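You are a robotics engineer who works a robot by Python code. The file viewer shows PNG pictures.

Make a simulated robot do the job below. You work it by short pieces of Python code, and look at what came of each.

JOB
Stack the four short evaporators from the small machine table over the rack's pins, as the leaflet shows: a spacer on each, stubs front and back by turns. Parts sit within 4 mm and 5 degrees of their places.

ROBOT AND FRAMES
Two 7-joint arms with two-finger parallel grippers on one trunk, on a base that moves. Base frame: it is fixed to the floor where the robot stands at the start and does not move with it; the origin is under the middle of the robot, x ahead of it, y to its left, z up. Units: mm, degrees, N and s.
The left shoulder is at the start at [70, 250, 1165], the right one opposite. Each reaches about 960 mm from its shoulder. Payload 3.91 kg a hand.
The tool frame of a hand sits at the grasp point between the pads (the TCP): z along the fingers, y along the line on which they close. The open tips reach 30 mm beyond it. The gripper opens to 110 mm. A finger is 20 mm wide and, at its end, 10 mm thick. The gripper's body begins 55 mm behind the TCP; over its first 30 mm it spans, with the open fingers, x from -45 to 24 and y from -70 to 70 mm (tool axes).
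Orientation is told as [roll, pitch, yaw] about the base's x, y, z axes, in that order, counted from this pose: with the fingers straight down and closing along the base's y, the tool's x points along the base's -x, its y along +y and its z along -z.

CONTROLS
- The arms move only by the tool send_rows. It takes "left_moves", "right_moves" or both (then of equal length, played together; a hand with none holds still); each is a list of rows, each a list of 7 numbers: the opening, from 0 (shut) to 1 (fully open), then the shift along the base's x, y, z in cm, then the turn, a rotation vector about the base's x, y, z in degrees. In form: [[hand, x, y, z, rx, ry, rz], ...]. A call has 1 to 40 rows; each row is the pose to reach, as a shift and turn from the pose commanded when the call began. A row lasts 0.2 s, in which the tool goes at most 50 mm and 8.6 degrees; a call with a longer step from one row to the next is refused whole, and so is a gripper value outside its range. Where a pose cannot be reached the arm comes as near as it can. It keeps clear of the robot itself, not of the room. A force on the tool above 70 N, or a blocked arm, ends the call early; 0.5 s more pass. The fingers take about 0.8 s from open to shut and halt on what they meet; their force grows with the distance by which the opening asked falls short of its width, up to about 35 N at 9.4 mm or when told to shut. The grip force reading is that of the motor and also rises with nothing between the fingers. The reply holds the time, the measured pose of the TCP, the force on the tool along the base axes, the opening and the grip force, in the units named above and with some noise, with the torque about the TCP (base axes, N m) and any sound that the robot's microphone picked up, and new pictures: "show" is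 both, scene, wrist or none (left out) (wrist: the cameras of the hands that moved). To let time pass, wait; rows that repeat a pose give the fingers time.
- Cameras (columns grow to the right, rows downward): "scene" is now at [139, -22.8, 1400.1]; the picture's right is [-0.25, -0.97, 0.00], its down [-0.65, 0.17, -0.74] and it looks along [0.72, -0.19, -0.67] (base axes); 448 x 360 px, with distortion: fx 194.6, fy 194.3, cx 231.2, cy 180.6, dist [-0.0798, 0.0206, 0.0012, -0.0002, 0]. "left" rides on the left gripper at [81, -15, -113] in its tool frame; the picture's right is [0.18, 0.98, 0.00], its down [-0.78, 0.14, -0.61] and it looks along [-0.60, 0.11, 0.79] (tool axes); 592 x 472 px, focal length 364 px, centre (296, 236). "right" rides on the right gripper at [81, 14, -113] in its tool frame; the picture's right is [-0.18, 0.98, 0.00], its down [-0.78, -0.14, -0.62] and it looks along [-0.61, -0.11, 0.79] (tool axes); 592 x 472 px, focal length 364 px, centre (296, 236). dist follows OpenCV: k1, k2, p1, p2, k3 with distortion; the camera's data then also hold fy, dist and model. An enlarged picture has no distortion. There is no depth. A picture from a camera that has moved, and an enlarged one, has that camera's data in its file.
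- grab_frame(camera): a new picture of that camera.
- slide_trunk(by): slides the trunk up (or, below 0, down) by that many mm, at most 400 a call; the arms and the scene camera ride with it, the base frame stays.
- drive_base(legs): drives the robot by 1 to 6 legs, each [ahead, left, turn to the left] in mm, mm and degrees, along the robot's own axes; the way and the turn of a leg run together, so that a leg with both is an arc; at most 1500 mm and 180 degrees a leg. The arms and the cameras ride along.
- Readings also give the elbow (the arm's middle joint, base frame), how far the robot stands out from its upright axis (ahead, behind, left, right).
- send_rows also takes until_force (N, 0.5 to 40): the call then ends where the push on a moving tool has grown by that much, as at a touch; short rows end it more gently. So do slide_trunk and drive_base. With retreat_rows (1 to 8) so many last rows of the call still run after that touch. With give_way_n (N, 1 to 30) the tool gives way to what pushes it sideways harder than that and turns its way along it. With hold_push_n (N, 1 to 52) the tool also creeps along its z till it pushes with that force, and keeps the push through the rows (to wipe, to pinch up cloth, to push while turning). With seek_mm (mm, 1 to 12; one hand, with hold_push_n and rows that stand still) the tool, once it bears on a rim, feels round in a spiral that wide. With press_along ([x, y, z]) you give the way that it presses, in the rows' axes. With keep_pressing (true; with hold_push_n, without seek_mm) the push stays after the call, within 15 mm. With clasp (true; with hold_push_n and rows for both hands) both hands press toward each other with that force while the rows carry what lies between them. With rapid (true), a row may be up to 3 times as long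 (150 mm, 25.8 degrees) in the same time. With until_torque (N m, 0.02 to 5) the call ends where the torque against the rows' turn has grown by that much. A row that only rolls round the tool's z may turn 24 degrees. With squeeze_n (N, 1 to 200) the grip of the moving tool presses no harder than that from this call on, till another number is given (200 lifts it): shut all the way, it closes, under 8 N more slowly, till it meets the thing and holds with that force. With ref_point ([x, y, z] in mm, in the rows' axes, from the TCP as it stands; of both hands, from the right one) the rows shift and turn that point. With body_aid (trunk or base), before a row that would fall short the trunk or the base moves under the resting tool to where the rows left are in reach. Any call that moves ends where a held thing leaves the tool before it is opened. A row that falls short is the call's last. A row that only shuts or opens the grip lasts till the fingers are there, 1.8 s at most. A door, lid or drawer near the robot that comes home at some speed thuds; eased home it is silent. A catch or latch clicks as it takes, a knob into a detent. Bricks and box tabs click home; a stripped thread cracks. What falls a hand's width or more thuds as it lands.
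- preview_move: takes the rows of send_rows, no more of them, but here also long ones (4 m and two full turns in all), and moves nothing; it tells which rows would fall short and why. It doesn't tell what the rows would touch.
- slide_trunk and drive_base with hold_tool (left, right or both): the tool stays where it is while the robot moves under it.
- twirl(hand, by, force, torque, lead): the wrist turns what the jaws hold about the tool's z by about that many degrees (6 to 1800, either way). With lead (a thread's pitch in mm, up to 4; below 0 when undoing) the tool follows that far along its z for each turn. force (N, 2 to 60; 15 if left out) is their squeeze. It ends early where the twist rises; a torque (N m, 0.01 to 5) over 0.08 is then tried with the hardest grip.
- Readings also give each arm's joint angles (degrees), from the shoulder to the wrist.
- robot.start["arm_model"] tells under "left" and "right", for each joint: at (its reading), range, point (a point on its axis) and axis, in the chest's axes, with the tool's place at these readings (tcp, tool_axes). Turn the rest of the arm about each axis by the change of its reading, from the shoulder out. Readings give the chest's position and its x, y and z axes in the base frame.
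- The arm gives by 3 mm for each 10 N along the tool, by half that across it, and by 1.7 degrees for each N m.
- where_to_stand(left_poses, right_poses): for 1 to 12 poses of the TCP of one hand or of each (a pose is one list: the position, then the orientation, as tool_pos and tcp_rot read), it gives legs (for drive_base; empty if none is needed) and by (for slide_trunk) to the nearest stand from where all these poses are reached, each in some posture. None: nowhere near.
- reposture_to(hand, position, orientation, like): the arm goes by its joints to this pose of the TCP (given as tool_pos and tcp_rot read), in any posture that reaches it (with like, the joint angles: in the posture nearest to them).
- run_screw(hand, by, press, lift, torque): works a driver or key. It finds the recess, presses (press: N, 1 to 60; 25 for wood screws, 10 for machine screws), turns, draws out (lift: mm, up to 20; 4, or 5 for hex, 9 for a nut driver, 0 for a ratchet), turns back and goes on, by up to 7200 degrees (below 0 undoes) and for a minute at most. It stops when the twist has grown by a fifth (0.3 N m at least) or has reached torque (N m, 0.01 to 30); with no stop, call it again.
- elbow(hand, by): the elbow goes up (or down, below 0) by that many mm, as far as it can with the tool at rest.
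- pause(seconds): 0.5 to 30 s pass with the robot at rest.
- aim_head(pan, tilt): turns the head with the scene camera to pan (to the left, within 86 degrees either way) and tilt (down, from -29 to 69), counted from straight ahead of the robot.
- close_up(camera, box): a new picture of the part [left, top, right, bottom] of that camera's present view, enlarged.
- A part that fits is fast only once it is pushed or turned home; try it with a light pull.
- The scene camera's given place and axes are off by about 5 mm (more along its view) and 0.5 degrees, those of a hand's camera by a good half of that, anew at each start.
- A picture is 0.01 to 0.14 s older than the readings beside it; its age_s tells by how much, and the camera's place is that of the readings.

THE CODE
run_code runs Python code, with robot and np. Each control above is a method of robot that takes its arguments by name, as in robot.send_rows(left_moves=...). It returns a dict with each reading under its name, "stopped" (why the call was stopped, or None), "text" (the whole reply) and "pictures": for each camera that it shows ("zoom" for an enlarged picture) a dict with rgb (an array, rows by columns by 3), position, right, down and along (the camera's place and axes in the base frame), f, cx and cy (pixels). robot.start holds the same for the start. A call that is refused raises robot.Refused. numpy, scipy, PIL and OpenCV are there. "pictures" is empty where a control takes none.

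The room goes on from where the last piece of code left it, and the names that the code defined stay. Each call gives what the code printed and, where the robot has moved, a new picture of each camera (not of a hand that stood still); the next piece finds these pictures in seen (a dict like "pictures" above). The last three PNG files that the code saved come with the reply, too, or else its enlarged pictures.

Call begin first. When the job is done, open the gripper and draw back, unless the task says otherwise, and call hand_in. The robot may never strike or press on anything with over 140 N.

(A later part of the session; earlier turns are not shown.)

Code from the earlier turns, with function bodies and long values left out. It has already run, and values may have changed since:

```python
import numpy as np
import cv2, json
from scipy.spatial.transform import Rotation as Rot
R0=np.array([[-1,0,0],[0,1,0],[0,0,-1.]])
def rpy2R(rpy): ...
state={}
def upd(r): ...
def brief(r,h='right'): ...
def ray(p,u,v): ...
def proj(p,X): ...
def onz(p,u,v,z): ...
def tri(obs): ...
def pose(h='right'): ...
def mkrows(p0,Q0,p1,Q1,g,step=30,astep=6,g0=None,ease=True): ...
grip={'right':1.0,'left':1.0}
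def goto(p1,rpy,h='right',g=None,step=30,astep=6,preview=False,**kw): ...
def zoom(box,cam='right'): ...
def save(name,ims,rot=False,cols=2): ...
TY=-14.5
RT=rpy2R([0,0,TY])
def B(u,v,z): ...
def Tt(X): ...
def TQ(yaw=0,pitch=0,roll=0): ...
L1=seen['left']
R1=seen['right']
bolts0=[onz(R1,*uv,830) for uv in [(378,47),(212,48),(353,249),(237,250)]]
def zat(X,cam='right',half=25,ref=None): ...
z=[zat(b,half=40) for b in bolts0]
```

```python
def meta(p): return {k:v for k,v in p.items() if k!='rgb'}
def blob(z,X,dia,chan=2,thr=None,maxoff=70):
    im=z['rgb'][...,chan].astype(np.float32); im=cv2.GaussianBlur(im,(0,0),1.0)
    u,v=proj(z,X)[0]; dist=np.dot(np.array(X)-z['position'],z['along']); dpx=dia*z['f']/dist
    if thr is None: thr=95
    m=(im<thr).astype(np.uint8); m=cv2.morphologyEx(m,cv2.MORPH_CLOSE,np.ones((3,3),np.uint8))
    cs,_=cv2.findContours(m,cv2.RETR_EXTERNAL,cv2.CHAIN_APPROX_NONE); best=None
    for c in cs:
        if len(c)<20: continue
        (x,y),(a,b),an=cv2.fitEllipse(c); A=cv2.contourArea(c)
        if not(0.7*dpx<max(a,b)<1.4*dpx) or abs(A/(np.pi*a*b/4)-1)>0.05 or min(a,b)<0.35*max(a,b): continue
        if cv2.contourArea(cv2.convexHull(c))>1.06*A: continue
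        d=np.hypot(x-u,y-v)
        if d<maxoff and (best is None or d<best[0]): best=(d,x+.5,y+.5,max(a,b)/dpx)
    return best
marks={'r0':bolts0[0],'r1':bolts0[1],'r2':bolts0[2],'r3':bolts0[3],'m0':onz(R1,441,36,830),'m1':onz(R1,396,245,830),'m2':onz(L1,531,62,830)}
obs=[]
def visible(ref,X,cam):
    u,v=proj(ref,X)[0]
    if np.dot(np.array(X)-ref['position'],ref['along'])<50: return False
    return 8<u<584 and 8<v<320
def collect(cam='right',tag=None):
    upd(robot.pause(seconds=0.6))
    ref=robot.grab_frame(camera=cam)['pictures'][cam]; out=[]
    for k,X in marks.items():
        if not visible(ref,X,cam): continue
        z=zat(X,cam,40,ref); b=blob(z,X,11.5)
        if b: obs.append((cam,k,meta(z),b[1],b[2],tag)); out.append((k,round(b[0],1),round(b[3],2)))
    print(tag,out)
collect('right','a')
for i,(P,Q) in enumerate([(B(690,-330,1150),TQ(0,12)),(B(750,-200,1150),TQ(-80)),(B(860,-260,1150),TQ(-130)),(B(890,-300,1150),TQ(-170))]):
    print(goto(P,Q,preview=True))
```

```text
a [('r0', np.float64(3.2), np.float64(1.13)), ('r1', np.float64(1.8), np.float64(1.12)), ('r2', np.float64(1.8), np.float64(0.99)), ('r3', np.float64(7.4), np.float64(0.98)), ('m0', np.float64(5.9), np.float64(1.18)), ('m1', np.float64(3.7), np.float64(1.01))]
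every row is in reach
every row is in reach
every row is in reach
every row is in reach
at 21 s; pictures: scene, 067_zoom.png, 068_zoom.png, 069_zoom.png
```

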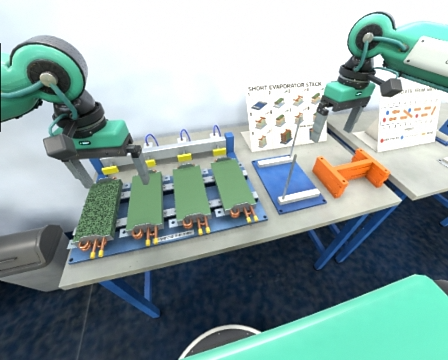

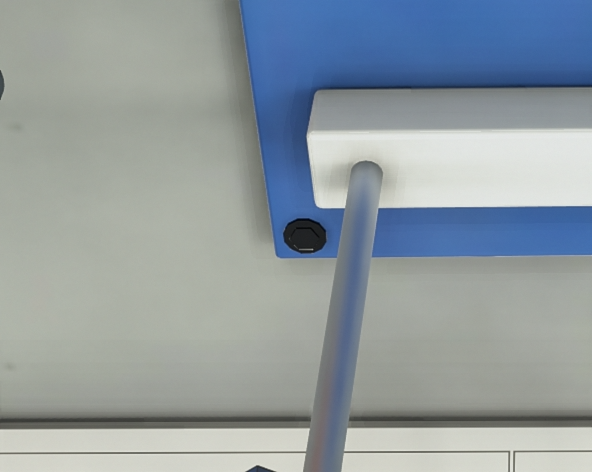

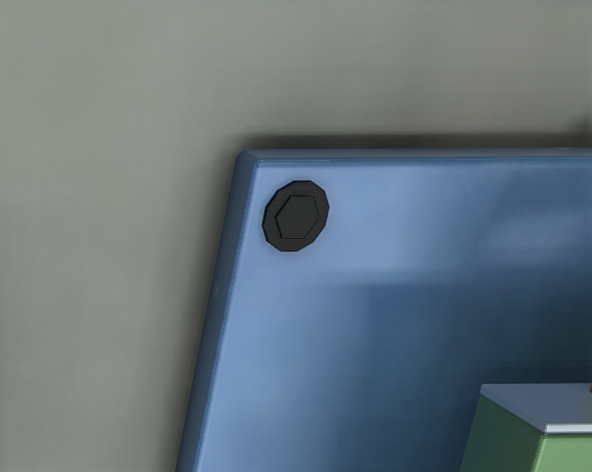

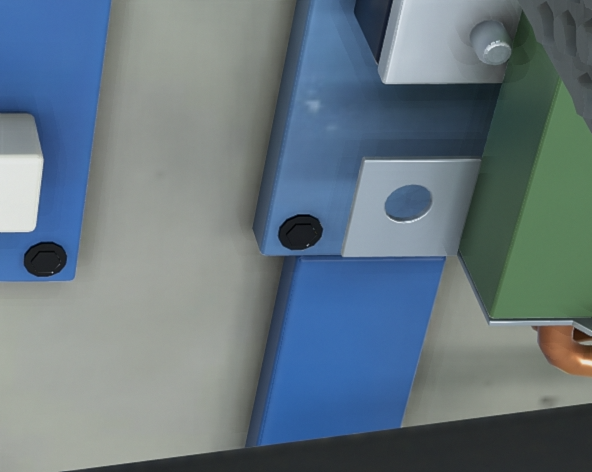

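```python
pins0={'near':np.array([564.5,-415.3,1049.]),'far':np.array([733.1,-600.1,1047.])}
pinz=[]
def collect_pins(cam='right'):
    ref=robot.grab_frame(camera=cam)['pictures'][cam]
    for k,X in pins0.items():
        if visible(ref,X,cam): pinz.append((k,cam,zat(X,cam,40,ref)))
collect_pins(); views=[]
for i,(P,Q) in enumerate([(B(690,-330,1150),TQ(0,12)),(B(750,-200,1150),TQ(-80)),(B(860,-260,1150),TQ(-130)),(B(890,-300,1150),TQ(-170))]):
    r=goto(P,Q); print(r['right_joint angles'],Tt(r['right_elbow']))
    collect('right','b%d'%i); collect_pins(); views.append(robot.grab_frame(camera='right')['pictures']['right'])
save('a.png',views)
print([k for k,c,z in pinz])
save('b.png',[z for k,c,z in pinz],cols=3)
```

```text
t 23.5 stop None pos [586.9, -492.4, 1151.2] rot [-0.1, 12.0, -14.2] F [0.3, 0.5, 0.0] T [0.0, 0.01, 0.02] w 109.9 gf 0.1
[128.9, 53.3, -120.2, 89.6, -62.0, 102.9, -148.9] [ 397.46 -500.42 1317.3 ]
b0 [('r0', np.float64(9.9), np.float64(1.16)), ('r1', np.float64(9.2), np.float64(1.12)), ('r2', np.float64(2.3), np.float64(1.01)), ('r3', np.float64(3.2), np.float64(0.9)), ('m1', np.float64(4.3), np.float64(1.04))]
t 27.7 stop None pos [677.7, -381.5, 1149.3] rot [-0.1, -0.1, -94.7] F [-0.8, -0.4, 0.3] T [-0.01, -0.01, 0.02] w 109.9 gf 0.0
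[130.5, 37.9, -124.3, 88.9, -59.2, 84.8, -60.0] [ 449.03 -423.05 1368.1 ]
b1 [('r0', np.float64(19.5), np.float64(1.11)), ('r1', np.float64(17.2), np.float64(1.01)), ('r2', np.float64(24.1), np.float64(1.1)), ('r3', np.float64(16.6), np.float64(1.0)), ('m0', np.float64(25.6), np.float64(1.2)), ('m1', np.float64(40.0), np.float64(1.18))]
t 30.9 stop None pos [768.3, -465.7, 1149.6] rot [-0.4, -0.3, -144.6] F [-0.6, 0.4, 0.9] T [0.01, -0.01, 0.0] w 109.9 gf 0.0
[120.8, 30.7, -123.3, 60.2, -59.3, 90.1, -28.3] [ 507.03 -379.33 1333.3 ]
b2 [('r1', np.float64(12.9), np.float64(0.98)), ('r3', np.float64(29.6), np.float64(1.07)), ('m0', np.float64(21.6), np.float64(1.07))]
t 33.8 stop None pos [784.7, -513.8, 1151.4] rot [0.1, -0.1, 175.4] F [-0.5, 0.0, 0.1] T [0.01, -0.05, 0.03] w 109.9 gf 0.0
[117.5, 28.8, -123.3, 48.5, -59.9, 92.3, 3.2] [ 518.51 -365.83 1323.  ]
b3 [('r0', np.float64(25.7), np.float64(0.98)), ('r1', np.float64(24.0), np.float64(1.0)), ('r2', np.float64(46.4), np.float64(1.11)), ('r3', np.float64(49.0), np.float64(1.13)), ('m0', np.float64(30.2), np.float64(0.98)), ('m1', np.float64(64.2), np.float64(1.11))]
['near', 'near', 'near', 'near', 'far', 'far']
at 34 s; pictures: scene, right, a.png, b.png
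```

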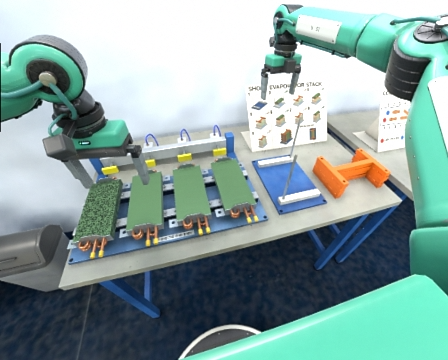

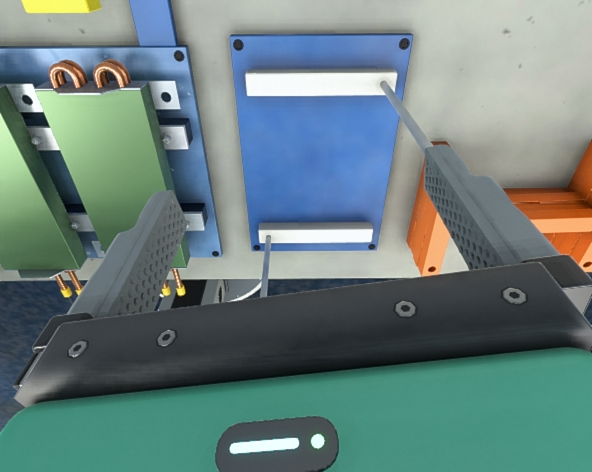

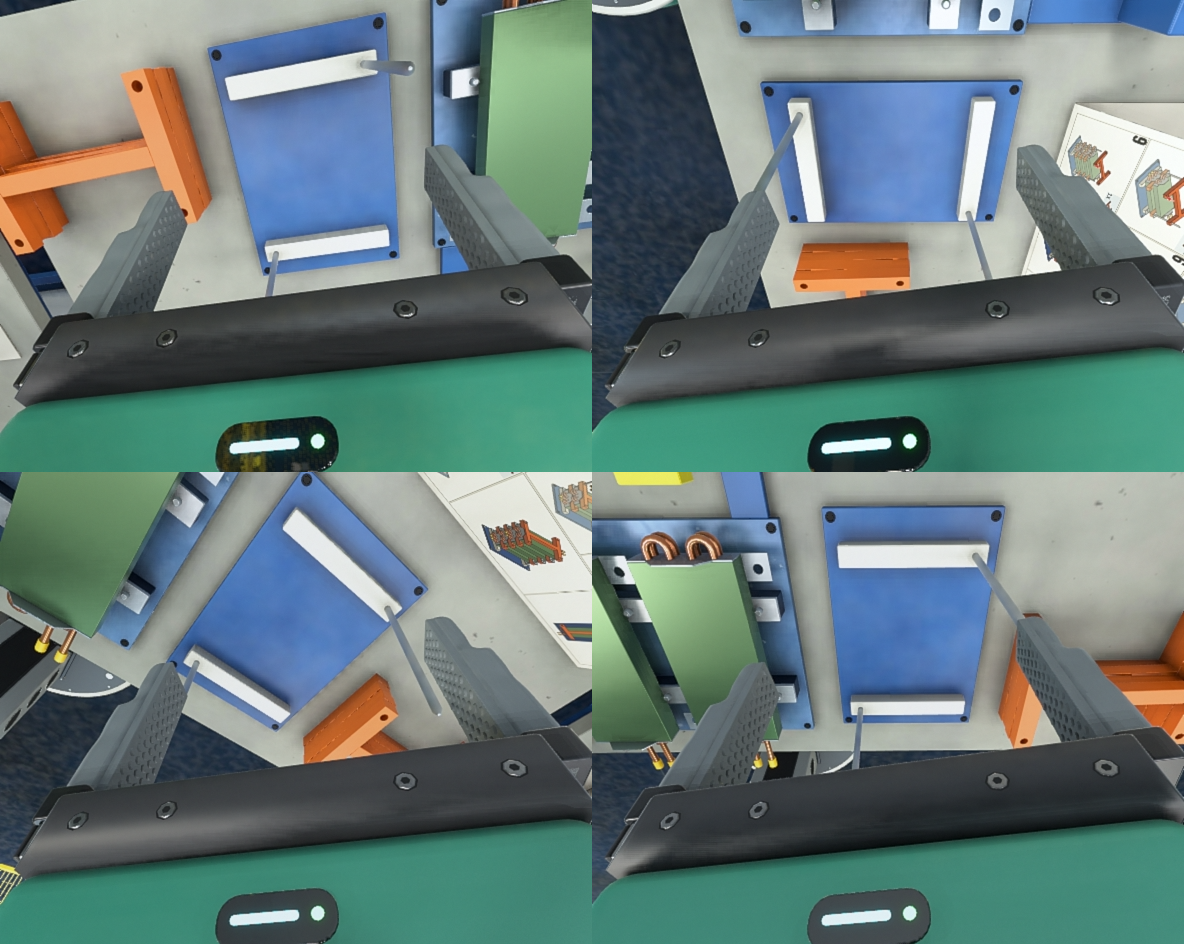

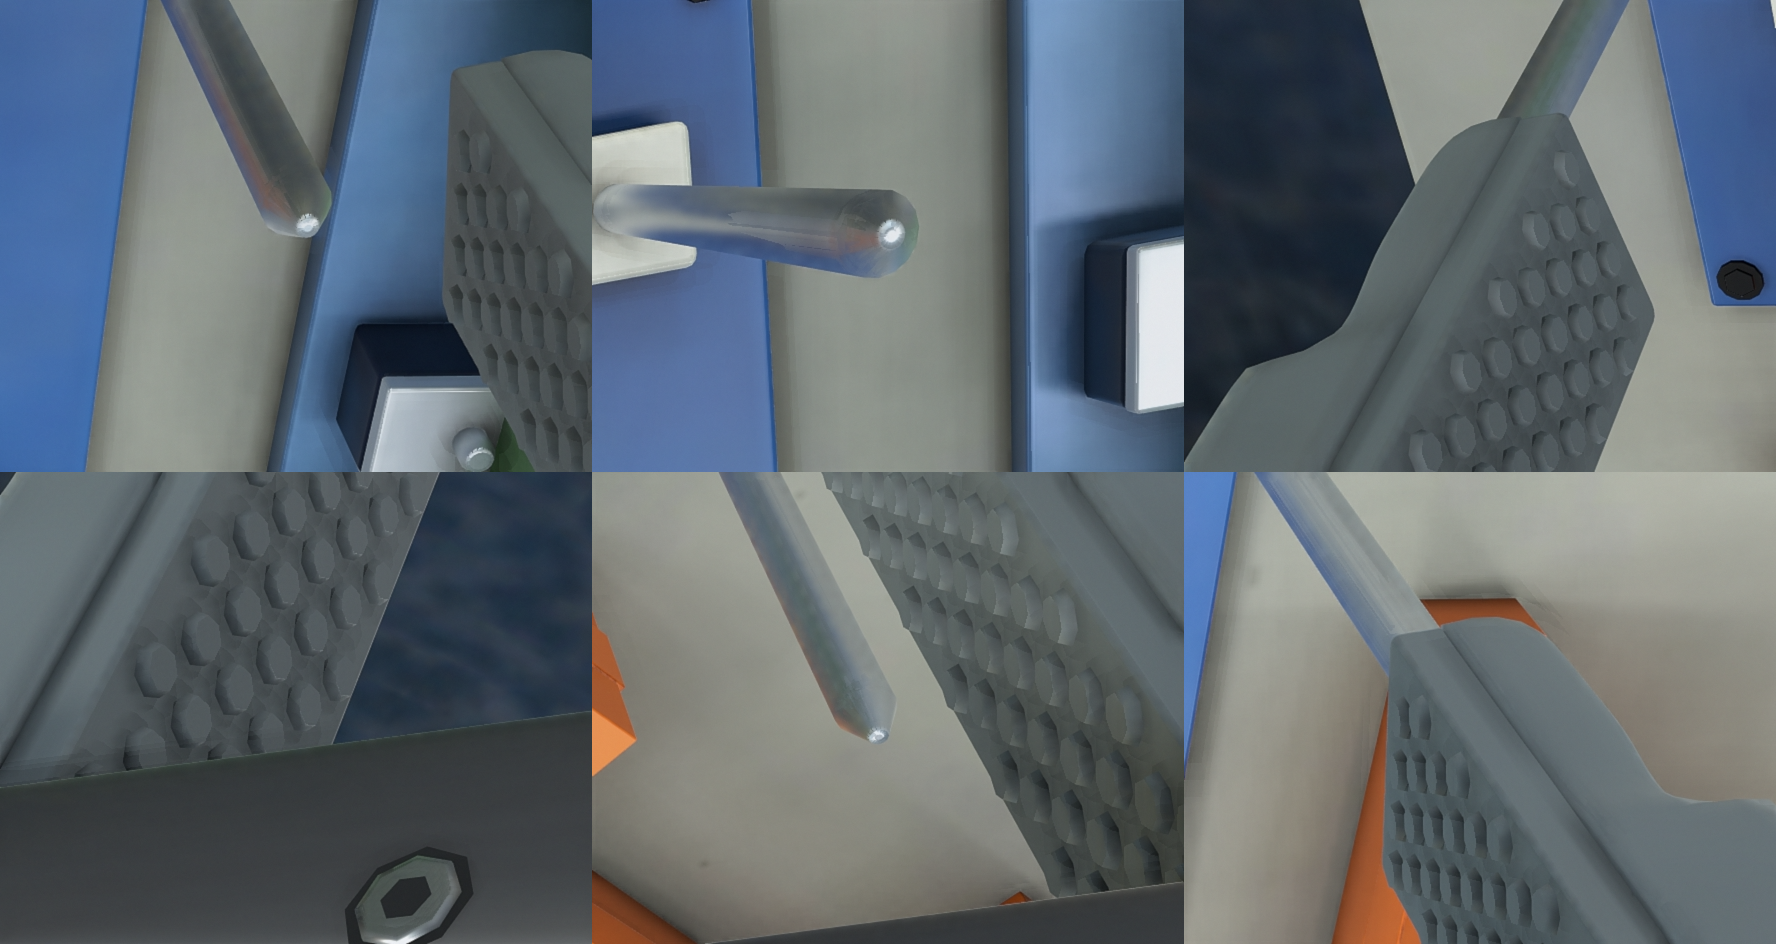

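```python
pinz=[pinz[0],pinz[1],pinz[4]]
for i,(P,Q) in enumerate([(B(880,-400,1130),TQ(-180,12)),(B(800,-330,1130),TQ(-90,-12))]):
    r=goto(P,Q); collect('right','c%d'%i); collect_pins()
from scipy.optimize import least_squares
CAL={'right':np.zeros(6),'left':np.zeros(6),'scene':np.zeros(6)}
def corr(p,c):
    q=dict(p); M=np.stack([p['right'],p['down'],p['along']],1)
    U,_,Vt=np.linalg.svd(M); M=U@Vt
    q['position']=np.array(p['position'])+M@c[:3]
    M2=M@Rot.from_rotvec(c[3:],degrees=True).as_matrix()
    q['right'],q['down'],q['along']=M2.T
    return q
def bundle(cams=('right',)):
    O=[o for o in obs if o[0] in cams]; keys=sorted({o[1] for o in O})
    def res(x):
        cs={c:x[6*i:6*i+6] for i,c in enumerate(cams)}; Xs=x[6*len(cams):].reshape(-1,3); r=[]
        for cam,k,p,u,v,tag in O:
            q=corr(p,cs[cam]); X=Xs[keys.index(k)]; d=np.dot(X-q['position'],q['along'])
            r+=list((proj(q,X)[0]-[u,v])*d/q['f']/0.3)
        for c in cams: r+=list(cs[c][:3]/3)+list(cs[c][3:]/0.4)
        return np.array(r)
    x0=np.concatenate([CAL[c] for c in cams]+[marks[k] for k in keys])
    s=least_squares(res,x0,loss='soft_l1'); cov=np.linalg.pinv(s.jac.T@s.jac); sd=np.sqrt(np.diag(cov))
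    for i,c in enumerate(cams): CAL[c]=s.x[6*i:6*i+6]; print(c,CAL[c],'sd',sd[6*i:6*i+6])
    for i,k in enumerate(keys): marks[k]=s.x[6*len(cams)+3*i:][:3]; print(k,Tt(marks[k]),sd[6*len(cams)+3*i:][:3])
    rr=res(s.x)[:2*len(O)].reshape(-1,2)*0.3; print('rms mm',np.sqrt((rr**2).mean()))
    for t in dict.fromkeys(o[5] for o in O): print(t,[(o[1],np.round(e,1).tolist()) for o,e in zip(O,rr) if o[5]==t])
bundle()
print([k for k,c,z in pinz]); save('b.png',[z for k,c,z in pinz[3:]],cols=2)
```

```text
t 36.5 stop None pos [752.0, -608.2, 1130.1] rot [0.1, 12.2, 165.3] F [-0.5, -0.1, 0.3] T [-0.02, -0.01, 0.03] w 109.9 gf 0.0
c0 [('r2', np.float64(41.1), np.float64(1.06)), ('r3', np.float64(47.6), np.float64(1.03)), ('m1', np.float64(54.8), np.float64(1.06))]
t 41.1 stop None pos [691.5, -520.2, 1129.0] rot [0.3, -12.0, -104.3] F [-0.1, -0.1, -0.1] T [0.01, 0.02, -0.01] w 109.9 gf 0.0
c1 [('r1', np.float64(31.4), np.float64(1.12)), ('r3', np.float64(32.1), np.float64(1.09))]
right [-1.21 -3.59 -1.05  0.15  0.08  0.01] sd [1.21 0.92 1.22 0.11 0.13 0.1 ]
m0 [ 599.72 -173.51  826.83] [0.57 0.79 1.55]
m1 [ 883.88 -173.45  828.6 ] [0.63 0.49 1.04]
r0 [ 609.68 -239.81  827.14] [0.4  0.56 1.1 ]
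r1 [ 609.95 -419.21  826.8 ] [0.56 0.33 1.05]
r2 [ 894.03 -239.09  826.72] [0.54 0.35 1.03]
r3 [ 894.1  -418.77  826.87] [0.37 0.45 1.02]
rms mm 0.71442459733012
a [('r0', [-0.1, -0.1]), ('r1', [-0.5, -0.0]), ('r2', [0.3, 0.1]), ('r3', [-0.1, -0.0]), ('m0', [0.2, -0.3]), ('m1', [0.5, 0.1])]
b0 [('r0', [0.1, 0.0]), ('r1', [0.2, -0.2]), ('r2', [-0.0, -0.2]), ('r3', [0.8, -0.5]), ('m1', [0.0, -0.1])]
b1 [('r0', [-0.1, 1.7]), ('r1', [0.4, 1.1]), ('r2', [-0.2, 0.7]), ('r3', [0.0, 0.9]), ('m0', [0.5, 0.6]), ('m1', [-0.3, 0.6])]
b2 [('r1', [0.2, 2.5]), ('r3', [0.2, 2.1]), ('m0', [-0.1, 1.0])]
b3 [('r0', [-0.7, -0.2]), ('r1', [-0.8, -0.3]), ('r2', [-1.2, -0.1]), ('r3', [-1.0, 0.1]), ('m0', [-1.0, -2.0]), ('m1', [-1.2, -0.1])]
c0 [('r2', [0.2, -0.1]), ('r3', [0.3, -0.1]), ('m1', [0.2, -0.1])]
c1 [('r1', [-0.2, -0.8]), ('r3', [0.3, -0.7])]
['near', 'near', 'far', 'far', 'far']
at 42 s; pictures: scene, right, b.png
```

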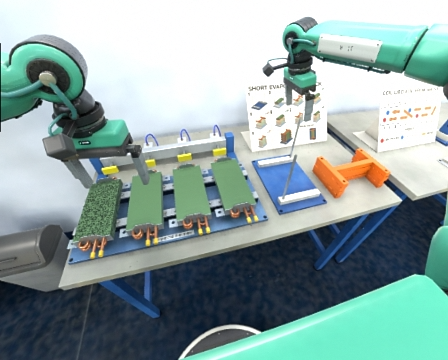

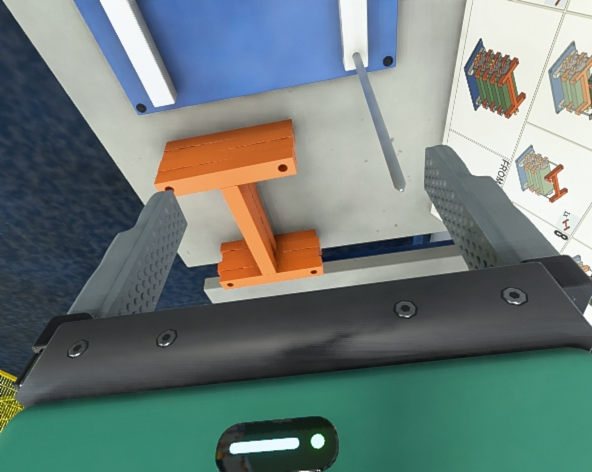

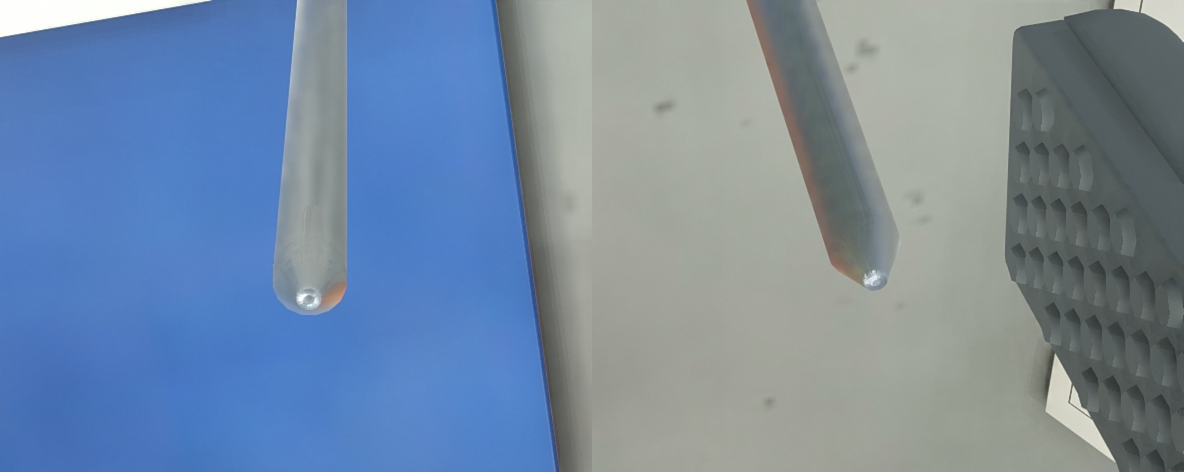

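```python
def C(p,cam='right'): return corr(p,CAL[cam])
X,e=tri([(C(pinz[0][2]),308,223),(C(pinz[1][2]),892-592,233)]); print('near',Tt(X),e); PN=X
X,e=tri([(C(pinz[2][2]),878-592,736-472),(C(pinz[3][2]),309,299),(C(pinz[4][2]),876-592,281)]); print('far',Tt(X),e); PF=X
print(Tt((PN+PF)/2),Tt(PF-PN),np.linalg.norm(PF-PN), Tt(sum(marks['r%d'%i] for i in range(4))/4))
Rs=seen['right']
print([Tt(onz(C(Rs),*uv,892)) for uv in [(169,190),(283,168),(229,284),(316,271)]])
r=goto(B(700,-440,1130),TQ(-80))
```

```text
near [ 645.91 -259.75 1045.7 ] [0.0, 0.0]
far [ 858.23 -397.37 1046.7 ] [1.4, 0.8, 0.9]
[ 752.07 -328.56 1046.2 ] [ 212.32 -137.62    1.  ] 253.02405024028846 [ 751.94 -329.22  826.89]
[array([ 623.05, -492.9 ,  892.  ]), array([ 763.17, -487.77,  892.  ]), array([ 629.21, -705.44,  892.  ]), array([ 773.57, -700.89,  892.  ])]
t 44.0 stop None pos [568.3, -601.1, 1130.0] rot [0.1, -0.1, -94.4] F [-0.7, -0.6, 0.4] T [-0.02, 0.02, 0.06] w 109.9 gf 0.0
at 44 s; pictures: scene, right
```

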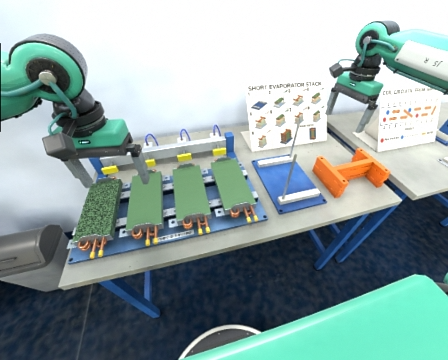

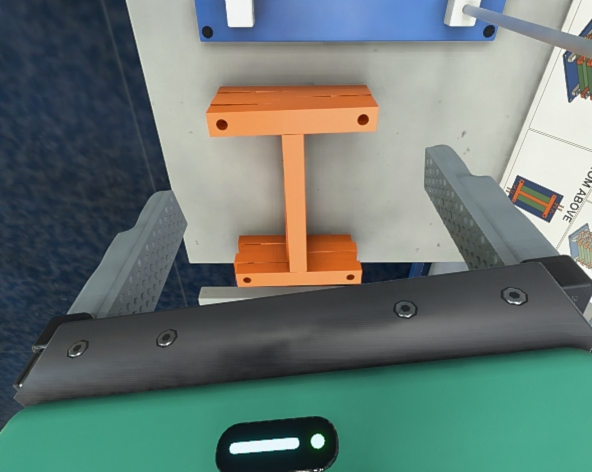

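```python
upd(robot.pause(seconds=0.6)); ref=robot.grab_frame(camera='right')['pictures']['right']
sh=[onz(C(ref),*uv,892) for uv in [(222,124),(363,120),(247,280),(350,277)]]
zsp=[zat(X,'right',40,ref) for X in sh]; save('a.png',zsp)
print([Tt(X) for X in sh])
r=goto(B(520,430,1180),TQ(-10),h='left')
r=goto(B(640,-105,1130),TQ(10))
r=goto(B(640,-105,1060),TQ(10))
```

```text
[array([ 626.13, -487.46,  892.  ]), array([ 764.35, -483.71,  892.  ]), array([ 632.76, -702.17,  892.  ]), array([ 770.99, -697.04,  892.  ])]
t 48.0 stop None pos [609.9, 284.4, 1179.3] rot [-0.1, -0.1, -24.4] F [-0.6, -0.1, 0.4] T [0.02, 0.02, -0.02] w 110.4 gf 0.1
t 52.5 stop None pos [591.1, -262.0, 1130.3] rot [-0.2, 0.3, -4.9] F [-0.1, -0.6, -0.5] T [-0.01, 0.04, 0.0] w 109.9 gf 0.1
t 53.8 stop None pos [593.9, -262.3, 1058.9] rot [0.2, 0.2, -4.4] F [-0.2, 0.1, 0.6] T [0.01, -0.02, -0.01] w 109.9 gf 0.0
at 54 s; pictures: scene, right, left, a.png
```

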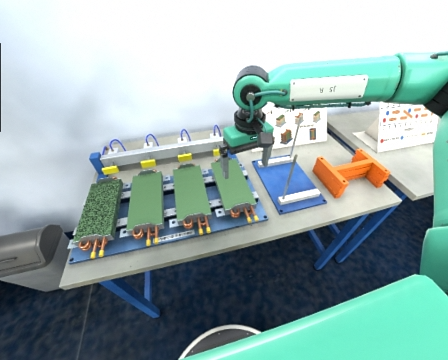

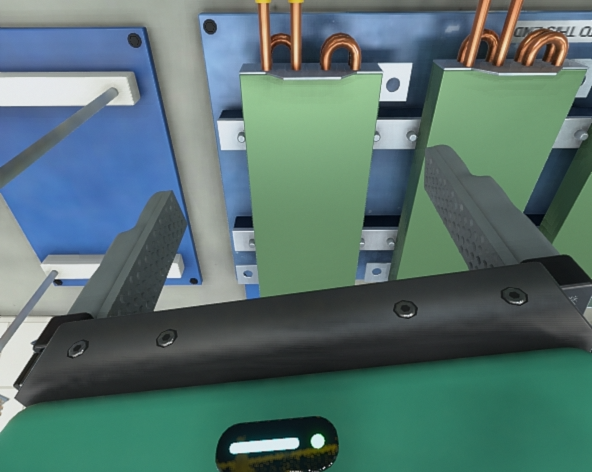

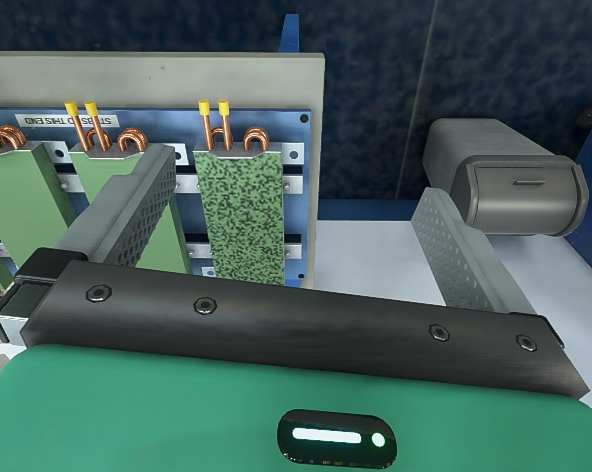

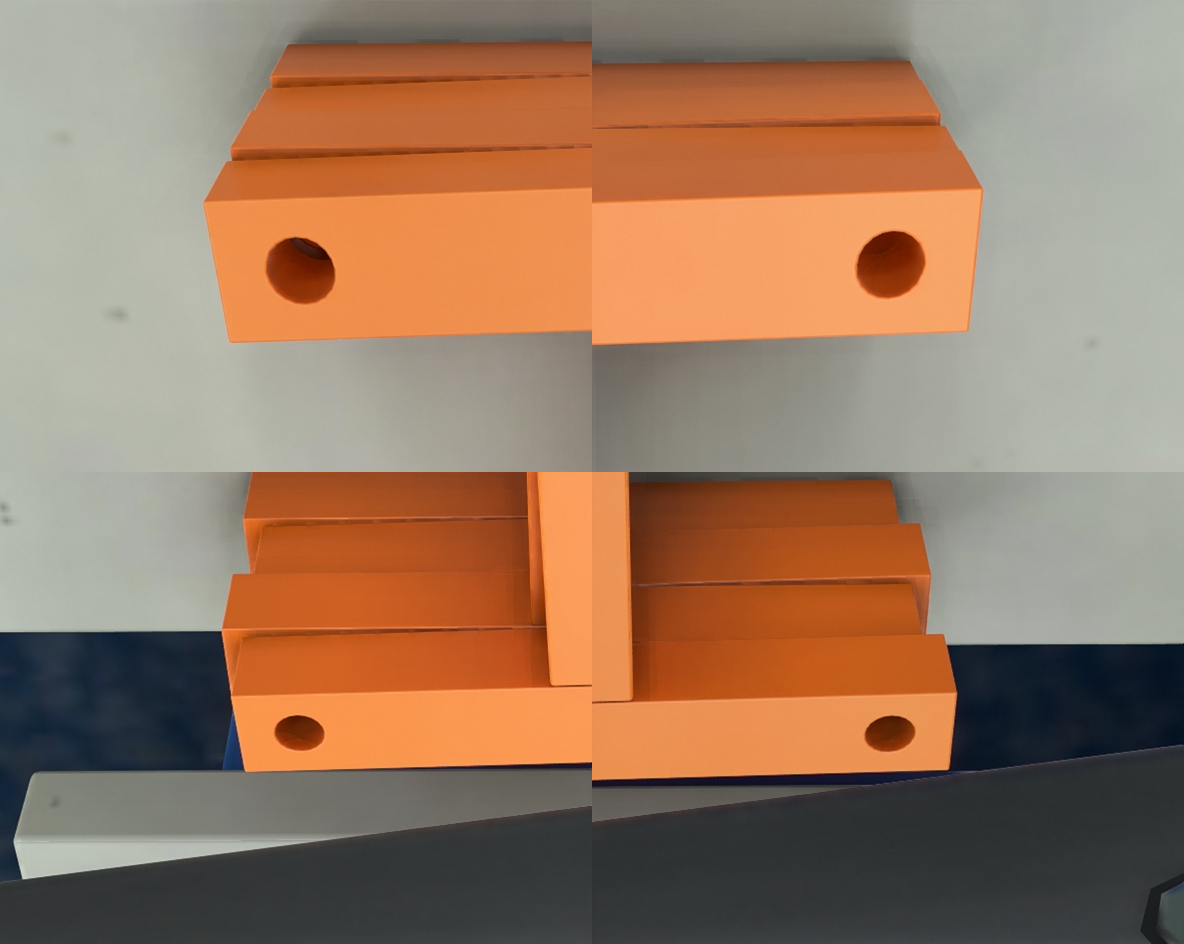

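```python
collect('right','d0')
ref=robot.grab_frame(camera='right')['pictures']['right']
za=[zoom([330,40,430,120]),zoom([200,235,300,315]),zoom([220,30,320,110])]
r=goto(B(735,-105,1060),TQ(10,10)); collect('right','d1')
ref=robot.grab_frame(camera='right')['pictures']['right']
eh=[onz(C(za[0]),(393-330)*5.92,(85-40)*5.92,855),onz(C(za[1]),(246-200)*5.92,(273-235)*5.92,855)]
print([Tt(x) for x in eh])
save('a.png',za,cols=3)
zb=[zat(eh[0],'right',40,ref),zat(eh[1],'right',40,ref),zat(B(870,-60,885),'right',40,ref)]
save('b.png',zb,cols=3)
```

```text
d0 [('r0', np.float64(44.5), np.float64(1.2)), ('r2', np.float64(26.2), np.float64(1.01)), ('r3', np.float64(26.5), np.float64(1.11)), ('m0', np.float64(46.4), np.float64(1.15))]
t 56.0 stop None pos [685.6, -285.4, 1060.4] rot [0.0, 9.8, -4.5] F [0.1, -0.1, 0.6] T [-0.01, 0.0, 0.04] w 109.9 gf 0.0
d1 [('r2', np.float64(20.5), np.float64(1.01)), ('r3', np.float64(20.7), np.float64(1.11))]
[array([640.14, -22.9 , 855.  ]), array([ 854.75, -164.37,  855.  ])]
at 57 s; pictures: scene, right, a.png, b.png
```

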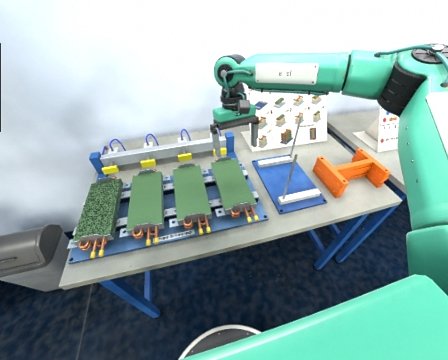

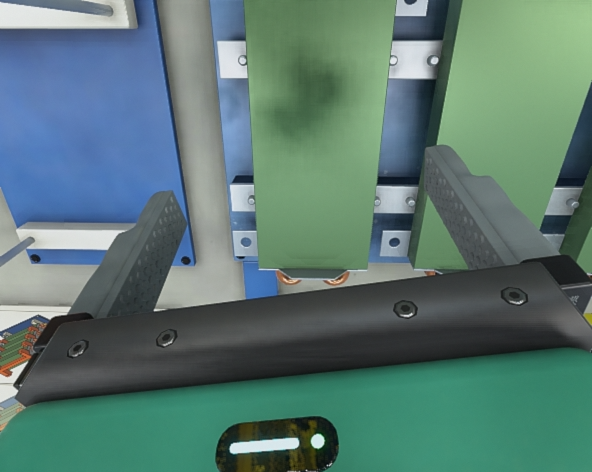

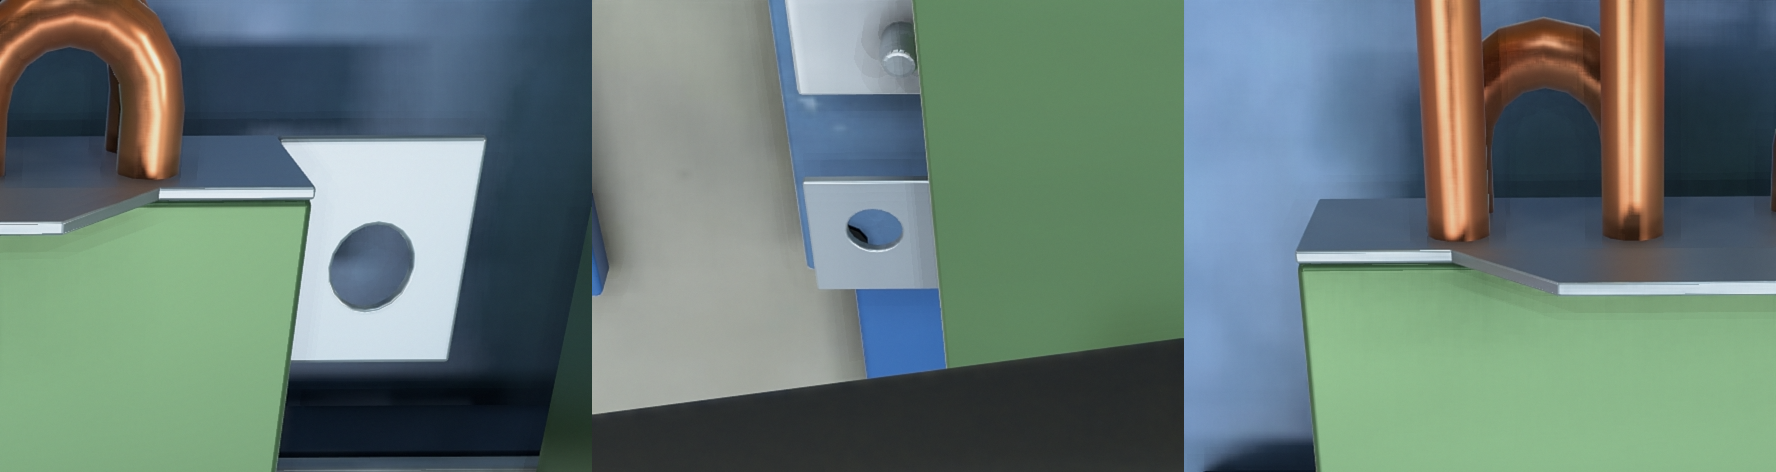

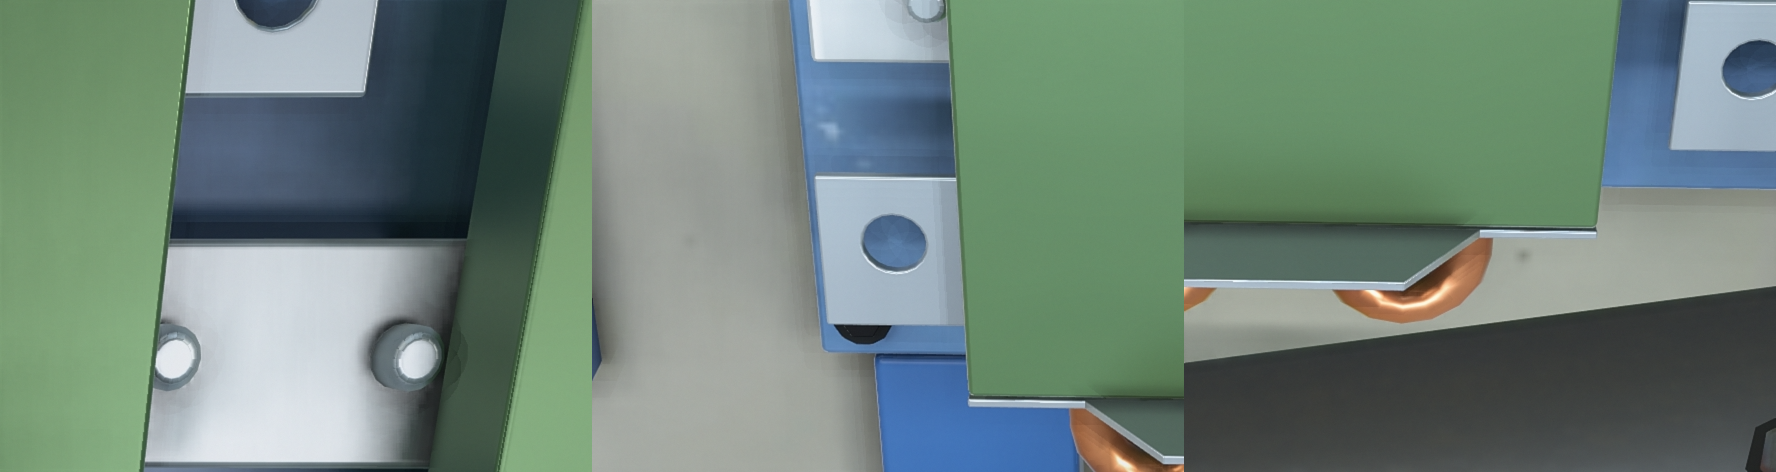

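```python
bundle()
X,e=tri([(C(za[1]),874-592,228.5),(C(zb[1]),894.5-592,242.5)]); print('far hole',Tt(X),e)
for zt in (850,855,858,860):
    a=Tt(onz(C(za[0]),371.5,266.5,zt)); b=Tt(onz(C(za[1]),874-592,228.5,zt)); c=Tt(onz(C(zb[1]),894.5-592,242.5,zt)); print(zt,a,b,c,np.linalg.norm(a-b),np.linalg.norm(a-c))
X,e=tri([(C(za[0]),447,360),(C(zb[0]),366,95)]); print('near tab corner',Tt(X),e)
X,e=tri([(C(za[1]),900-592,62),(C(zb[1]),926-592,7)]); print('peg top',Tt(X),e)
for zt in (880,885,890,895):
    print(zt,[Tt(onz(C(p),u,v,zt))[:2] for p,u,v in [(za[0],311,201),(za[2],1300-1184,266),(zb[1],971-592,396),(zb[2],1596-1184,227)]])
print('bottom corner',Tt(onz(C(za[0]),280,139,856)),Tt(onz(C(za[2]),1319-1184,199,855)))
```

```text
right [-0.1  -3.1  -1.3   0.08 -0.07  0.11] sd [0.97 0.94 0.76 0.1  0.1  0.06]
m0 [ 600.77 -173.95  829.94] [0.35 0.31 1.15]
m1 [ 883.85 -174.49  831.03] [0.3  0.38 1.15]
r0 [ 610.63 -239.51  828.74] [0.29 0.3  1.13]
r1 [ 610.33 -418.6   828.52] [0.31 0.36 1.34]
r2 [ 893.73 -239.96  829.35] [0.25 0.25 1.06]
r3 [ 893.42 -418.86  829.56] [0.24 0.29 1.04]
rms mm 0.7225649111620688
a [('r0', [0.0, 0.1]), ('r1', [-0.6, 0.1]), ('r2', [0.2, 0.3]), ('r3', [-0.1, 0.2]), ('m0', [0.2, -0.0]), ('m1', [0.4, 0.2])]
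b0 [('r0', [0.3, -0.3]), ('r1', [0.2, -0.6]), ('r2', [-0.1, -0.3]), ('r3', [0.7, -0.7]), ('m1', [0.0, -0.2])]
b1 [('r0', [0.2, 1.3]), ('r1', [0.7, 0.7]), ('r2', [-0.1, 1.0]), ('r3', [0.2, 1.2]), ('m0', [0.4, 1.1]), ('m1', [-0.3, 0.8])]
b2 [('r1', [0.3, 2.0]), ('r3', [0.3, 2.3]), ('m0', [-0.0, 1.5])]
b3 [('r0', [-0.8, -1.0]), ('r1', [-0.7, -0.8]), ('r2', [-1.1, 0.0]), ('r3', [-0.8, 0.1]), ('m0', [-0.7, -1.7]), ('m1', [-1.0, -0.1])]
c0 [('r2', [0.1, -0.1]), ('r3', [0.3, -0.2]), ('m1', [0.2, -0.2])]
c1 [('r1', [-0.5, -0.9]), ('r3', [-0.2, -0.4])]
d0 [('r0', [-0.3, -0.2]), ('r2', [-0.3, -0.4]), ('r3', [-0.4, -0.4]), ('m0', [0.1, -0.3])]
d1 [('r2', [1.3, 1.3]), ('r3', [1.2, 1.1])]
far hole [ 844.82 -161.    867.9 ] [0.6, 0.6]
850 [642.51 -21.14 850.  ] [ 861.82 -163.67  850.  ] [ 854.91 -165.01  850.  ] 261.55576121931966 256.5453425696711
855 [641.13 -22.44 855.  ] [ 857.04 -162.75  855.  ] [ 852.11 -164.05  855.  ] 257.4983350765051 254.10555374652964
858 [640.3  -23.21 858.  ] [ 854.17 -162.21  858.  ] [ 850.43 -163.48  858.  ] 255.0638793908164 252.6438700540536
860 [639.75 -23.73 860.  ] [ 852.26 -161.84  860.  ] [ 849.31 -163.09  860.  ] 253.4409089336905 251.6703442605226
near tab corner [651.34 -13.14 864.1 ] [1.0, 1.0]
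peg top [ 800.1  -152.22  871.3 ] [0.8, 0.8]
880 [array([626.13, -37.96]), array([ 626.11, -146.29]), array([ 867.74, -148.24]), array([867.33, -40.56])]
885 [array([624.89, -39.11]), array([ 624.87, -145.58]), array([ 864.45, -147.46]), array([864.05, -41.56])]
890 [array([623.65, -40.25]), array([ 623.63, -144.87]), array([ 861.16, -146.68]), array([860.77, -42.55])]
895 [array([622.41, -41.39]), array([ 622.39, -144.16]), array([ 857.87, -145.91]), array([857.49, -43.54])]
bottom corner [624.07 -37.85 856.  ] [ 623.69 -146.39  855.  ]
at 57 s; pictures: none, as the robot has not moved
```

```python
r=goto(B(745,-93,990),TQ(0)); upd(robot.pause(seconds=0.6)); print(Tt(pose()[0]),state['right_joint angles'],Tt(state['right_elbow']))
Ea=robot.grab_frame(camera='right')['pictures']['right']
r=goto(B(745,-93,935),TQ(0),step=15,until_force=5); upd(robot.pause(seconds=0.6)); print(Tt(pose()[0]),state['right_tcp_rot'])
Eb=robot.grab_frame(camera='right')['pictures']['right']
save('a.png',[Ea,Eb])
```

```text
t 58.0 stop None pos [698.1, -277.8, 990.2] rot [0.1, 0.1, -14.7] F [-0.3, -0.4, -0.3] T [-0.06, -0.04, -0.03] w 109.9 gf 0.0
[745.27 -93.99 990.6 ] [107.8, 32.4, -112.0, 94.3, -75.7, 77.0, -122.7] [ 527.96 -388.38 1259.2 ]
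t 61.3 stop None pos [698.0, -276.5, 934.7] rot [0.0, 0.2, -14.2] F [0.4, 0.1, -0.4] T [-0.01, -0.02, -0.02] w 109.9 gf 0.2
[745.02 -93.02 935.  ] [0.0, 0.2, -14.2]
at 62 s; pictures: scene, right, a.png
```

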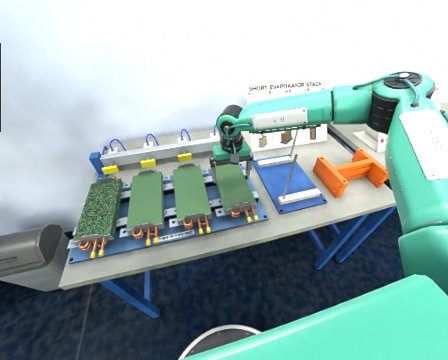

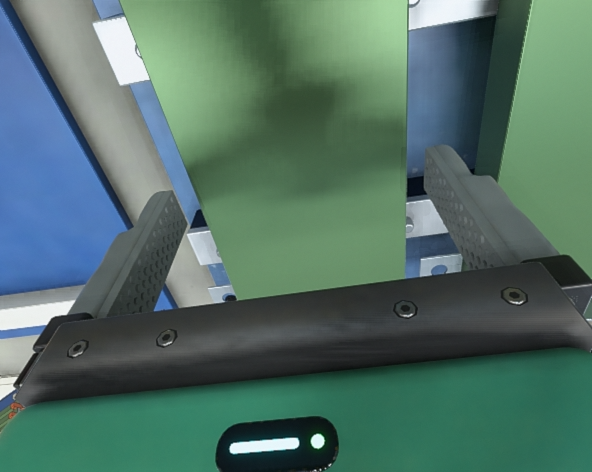

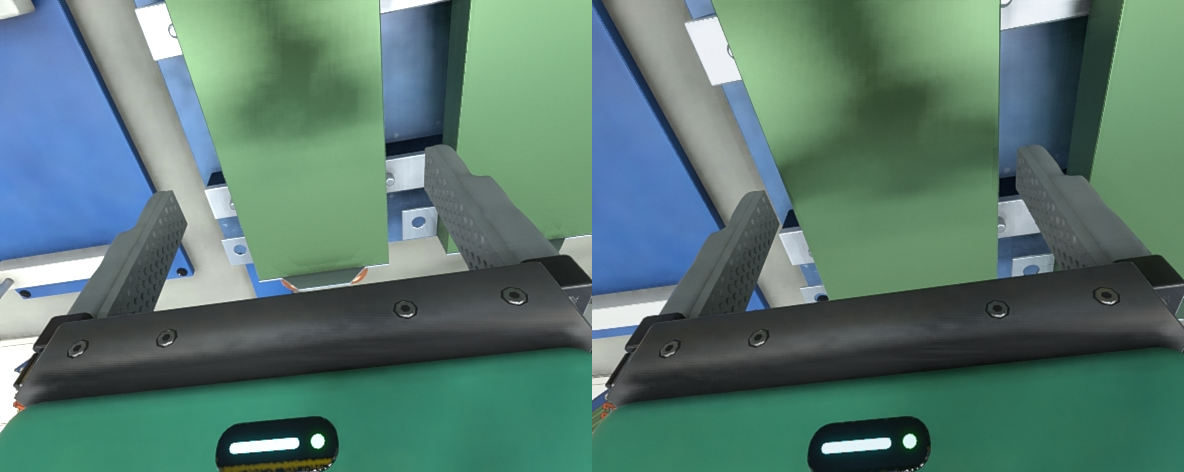

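```python
def green_edges(p,rows,c0):
    im=p['rgb'].astype(float); g=im[...,1]-np.maximum(im[...,0],im[...,2]); g=g/(im[...,1]+10)
    Ls=[];Rs=[]
    for v in rows:
        row=g[v-1:v+2].mean(0)
        for s,out in((-1,Ls),(1,Rs)):
            u=c0
            while 3<u<588 and row[u]>0.08: u+=s
            if not 3<u<588: continue
            th=(row[u-4*s]+row[u+3*s])/2
            u=u-4*s
            while row[u]>th and 3<u<588: u+=s
            a,b=row[u-s],row[u]
            out.append((u-s+s*(a-th)/(a-b)+.5,v+.5))
    return np.array(Ls),np.array(Rs)
def edge_fit(p,rows,c0,zt,uc,cam='right'):
    out=[]
    for E in green_edges(p,rows,c0):
        P=np.array([Tt(onz(C(p,cam),u,v,zt)) for u,v in E]); m=np.ones(len(P),bool)
        for it in range(4):
            k=np.polyfit(P[m,0]-uc,P[m,1],1); e=P[:,1]-np.polyval(k,P[:,0]-uc); m=abs(e)<=max(0.3,2.5*np.median(abs(e)))
        out.append((k[1],np.degrees(np.arctan(k[0]))))
    return np.array(out)
for zt in (880,884,888,892,896):
    a=edge_fit(Ea,range(10,250,4),300,zt,745); b=edge_fit(Eb,range(10,270,4),300,zt,745)
    print(zt,a.ravel(),a[1,0]-a[0,0],a[:,0].mean(),'|',b.ravel(),b[1,0]-b[0,0],b[:,0].mean())
za=[zoom([130,170,230,250]),zoom([380,130,480,210])]; save('a.png',za)
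p0,Q0=pose()
for z,s in zip(za,(-1,1)):
    print([proj(C(z),p0+Q0@R0@np.array([x,s*55,30.]))[0] for x in (10,-10)])
```

```text
880 [-149.22   -0.3   -39.48   -0.1 ] 109.73529375603937 -94.35153004180552 | [-149.7    -0.08  -38.33   -0.02] 111.36593254931947 -94.01586041896907
884 [-147.95   -0.3   -40.18   -0.1 ] 107.77131031715467 -94.06403618997832 | [-148.02   -0.08  -39.3    -0.02] 108.71709161092173 -93.65710493348112
888 [-146.68   -0.3   -40.87   -0.1 ] 105.80732687827003 -93.77654233815113 | [-146.33   -0.08  -40.26   -0.02] 106.06165794594287 -93.29505308470262
892 [-145.41   -0.3   -41.57   -0.1 ] 103.84334343938542 -93.48904848632395 | [-144.64   -0.08  -41.23   -0.02] 103.40614449189748 -92.93296134139084
896 [-144.14   -0.3   -42.26   -0.1 ] 101.8793600005007 -93.20155463449674 | [-142.95   -0.08  -42.2    -0.02] 100.75736733797642 -92.57423774814123
[array([268.03, 133.56]), array([359.42, 338.22])]
[array([248.78, 134.84]), array([240.49, 371.58])]
at 62 s; pictures: a.png
```

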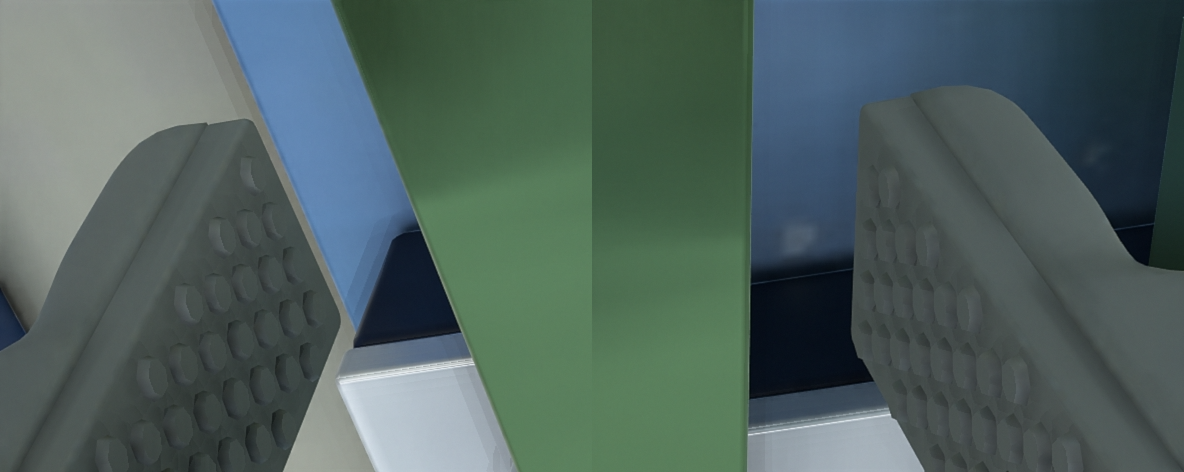

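```python
def rel(du=0,dv=0,dz=0,yaw=0,n=1,h='right',g=None,hold=0,rv=None,quiet=False,**kw):
    if g is None: g=grip[h]
    grip[h]=g
    d=B(du,dv,dz)/10; rvv=np.array([0,0,yaw],float) if rv is None else RT@np.array(rv,float)
    rows=[[float(g)]+[float(x) for x in d*k/n]+[float(x) for x in rvv*k/n] for k in list(range(1,n+1))+[n]*hold]
    r=upd(robot.send_rows(**{h+'_moves':rows},**kw))
    if not quiet: tb(r,h)
    return r
def tb(r=None,h='right'):
    r=r or state
    Q=RT.T@rpy2R(r[h+'_tcp_rot']); e=Rot.from_matrix(Q).as_euler('xyz',degrees=True)
    print('t',r['t'],'stop',r.get('stopped'),'uvz',Tt(r[h+'_tool_pos']).round(1),'rpy',e.round(2),'F',Tt(r[h+'_wrist_force']).round(1),'T',Tt(r[h+'_ft_torque']).round(2),'w',r[h+'_width'],'gf',r[h+'_gripper_force'])
r=rel(0.5,0,-25,n=8,until_force=4)
if not r['stopped']: r=rel(0,0,-22,n=7,until_force=4)
upd(robot.pause(seconds=0.6)); tb()
```

```text
t 64.0 stop None uvz [745.5 -92.3 909.9] rpy [-0.   0.2  0.3] F [ 0.7 -0.4  0.9] T [ 0.01 -0.01  0.03] w 109.9 gf 0.1
t 65.7 stop None uvz [745.2 -92.8 888.4] rpy [-0.   0.2  0.3] F [-0.2 -0.6 -1. ] T [-0.02  0.    0.  ] w 109.9 gf 0.1
t 66.3 stop None uvz [745.  -92.6 888.5] rpy [-0.   0.2  0.3] F [ 0.1 -0.2  0.6] T [-0.02 -0.01  0.02] w 109.9 gf 0.1
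at 66 s; pictures: scene, right
```

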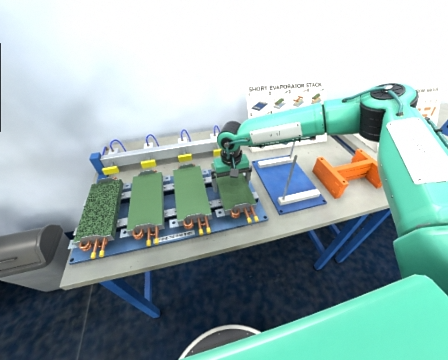

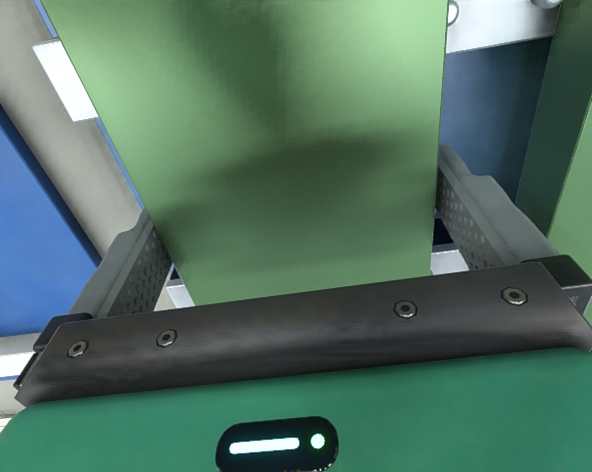

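```python
PINS=[np.array([646,-260.]),np.array([858,-398.])]; PTOP=1047
def clearance(h='right'):
    p,Q=pose(h); W=Tt(p+Q@np.array([0,0,190.])); E=Tt(state[h+'_elbow']); out=[]
    for P in PINS:
        S=W+np.linspace(0,1,50)[:,None]*(E-W); d=np.hypot(np.linalg.norm(S[:,:2]-P,axis=1),np.maximum(S[:,2]-PTOP,0)); out.append(round(d.min()))
    print('elbow',E.round(),'wrist',W.round(),'axis to pins',out)
clearance()
z=zoom([240,90,340,170],'scene'); save('a.png',[z])
```

```text
elbow [ 546. -378. 1216.] wrist [ 746.  -93. 1078.] axis to pins [102, 284]
at 66 s; pictures: a.png
```

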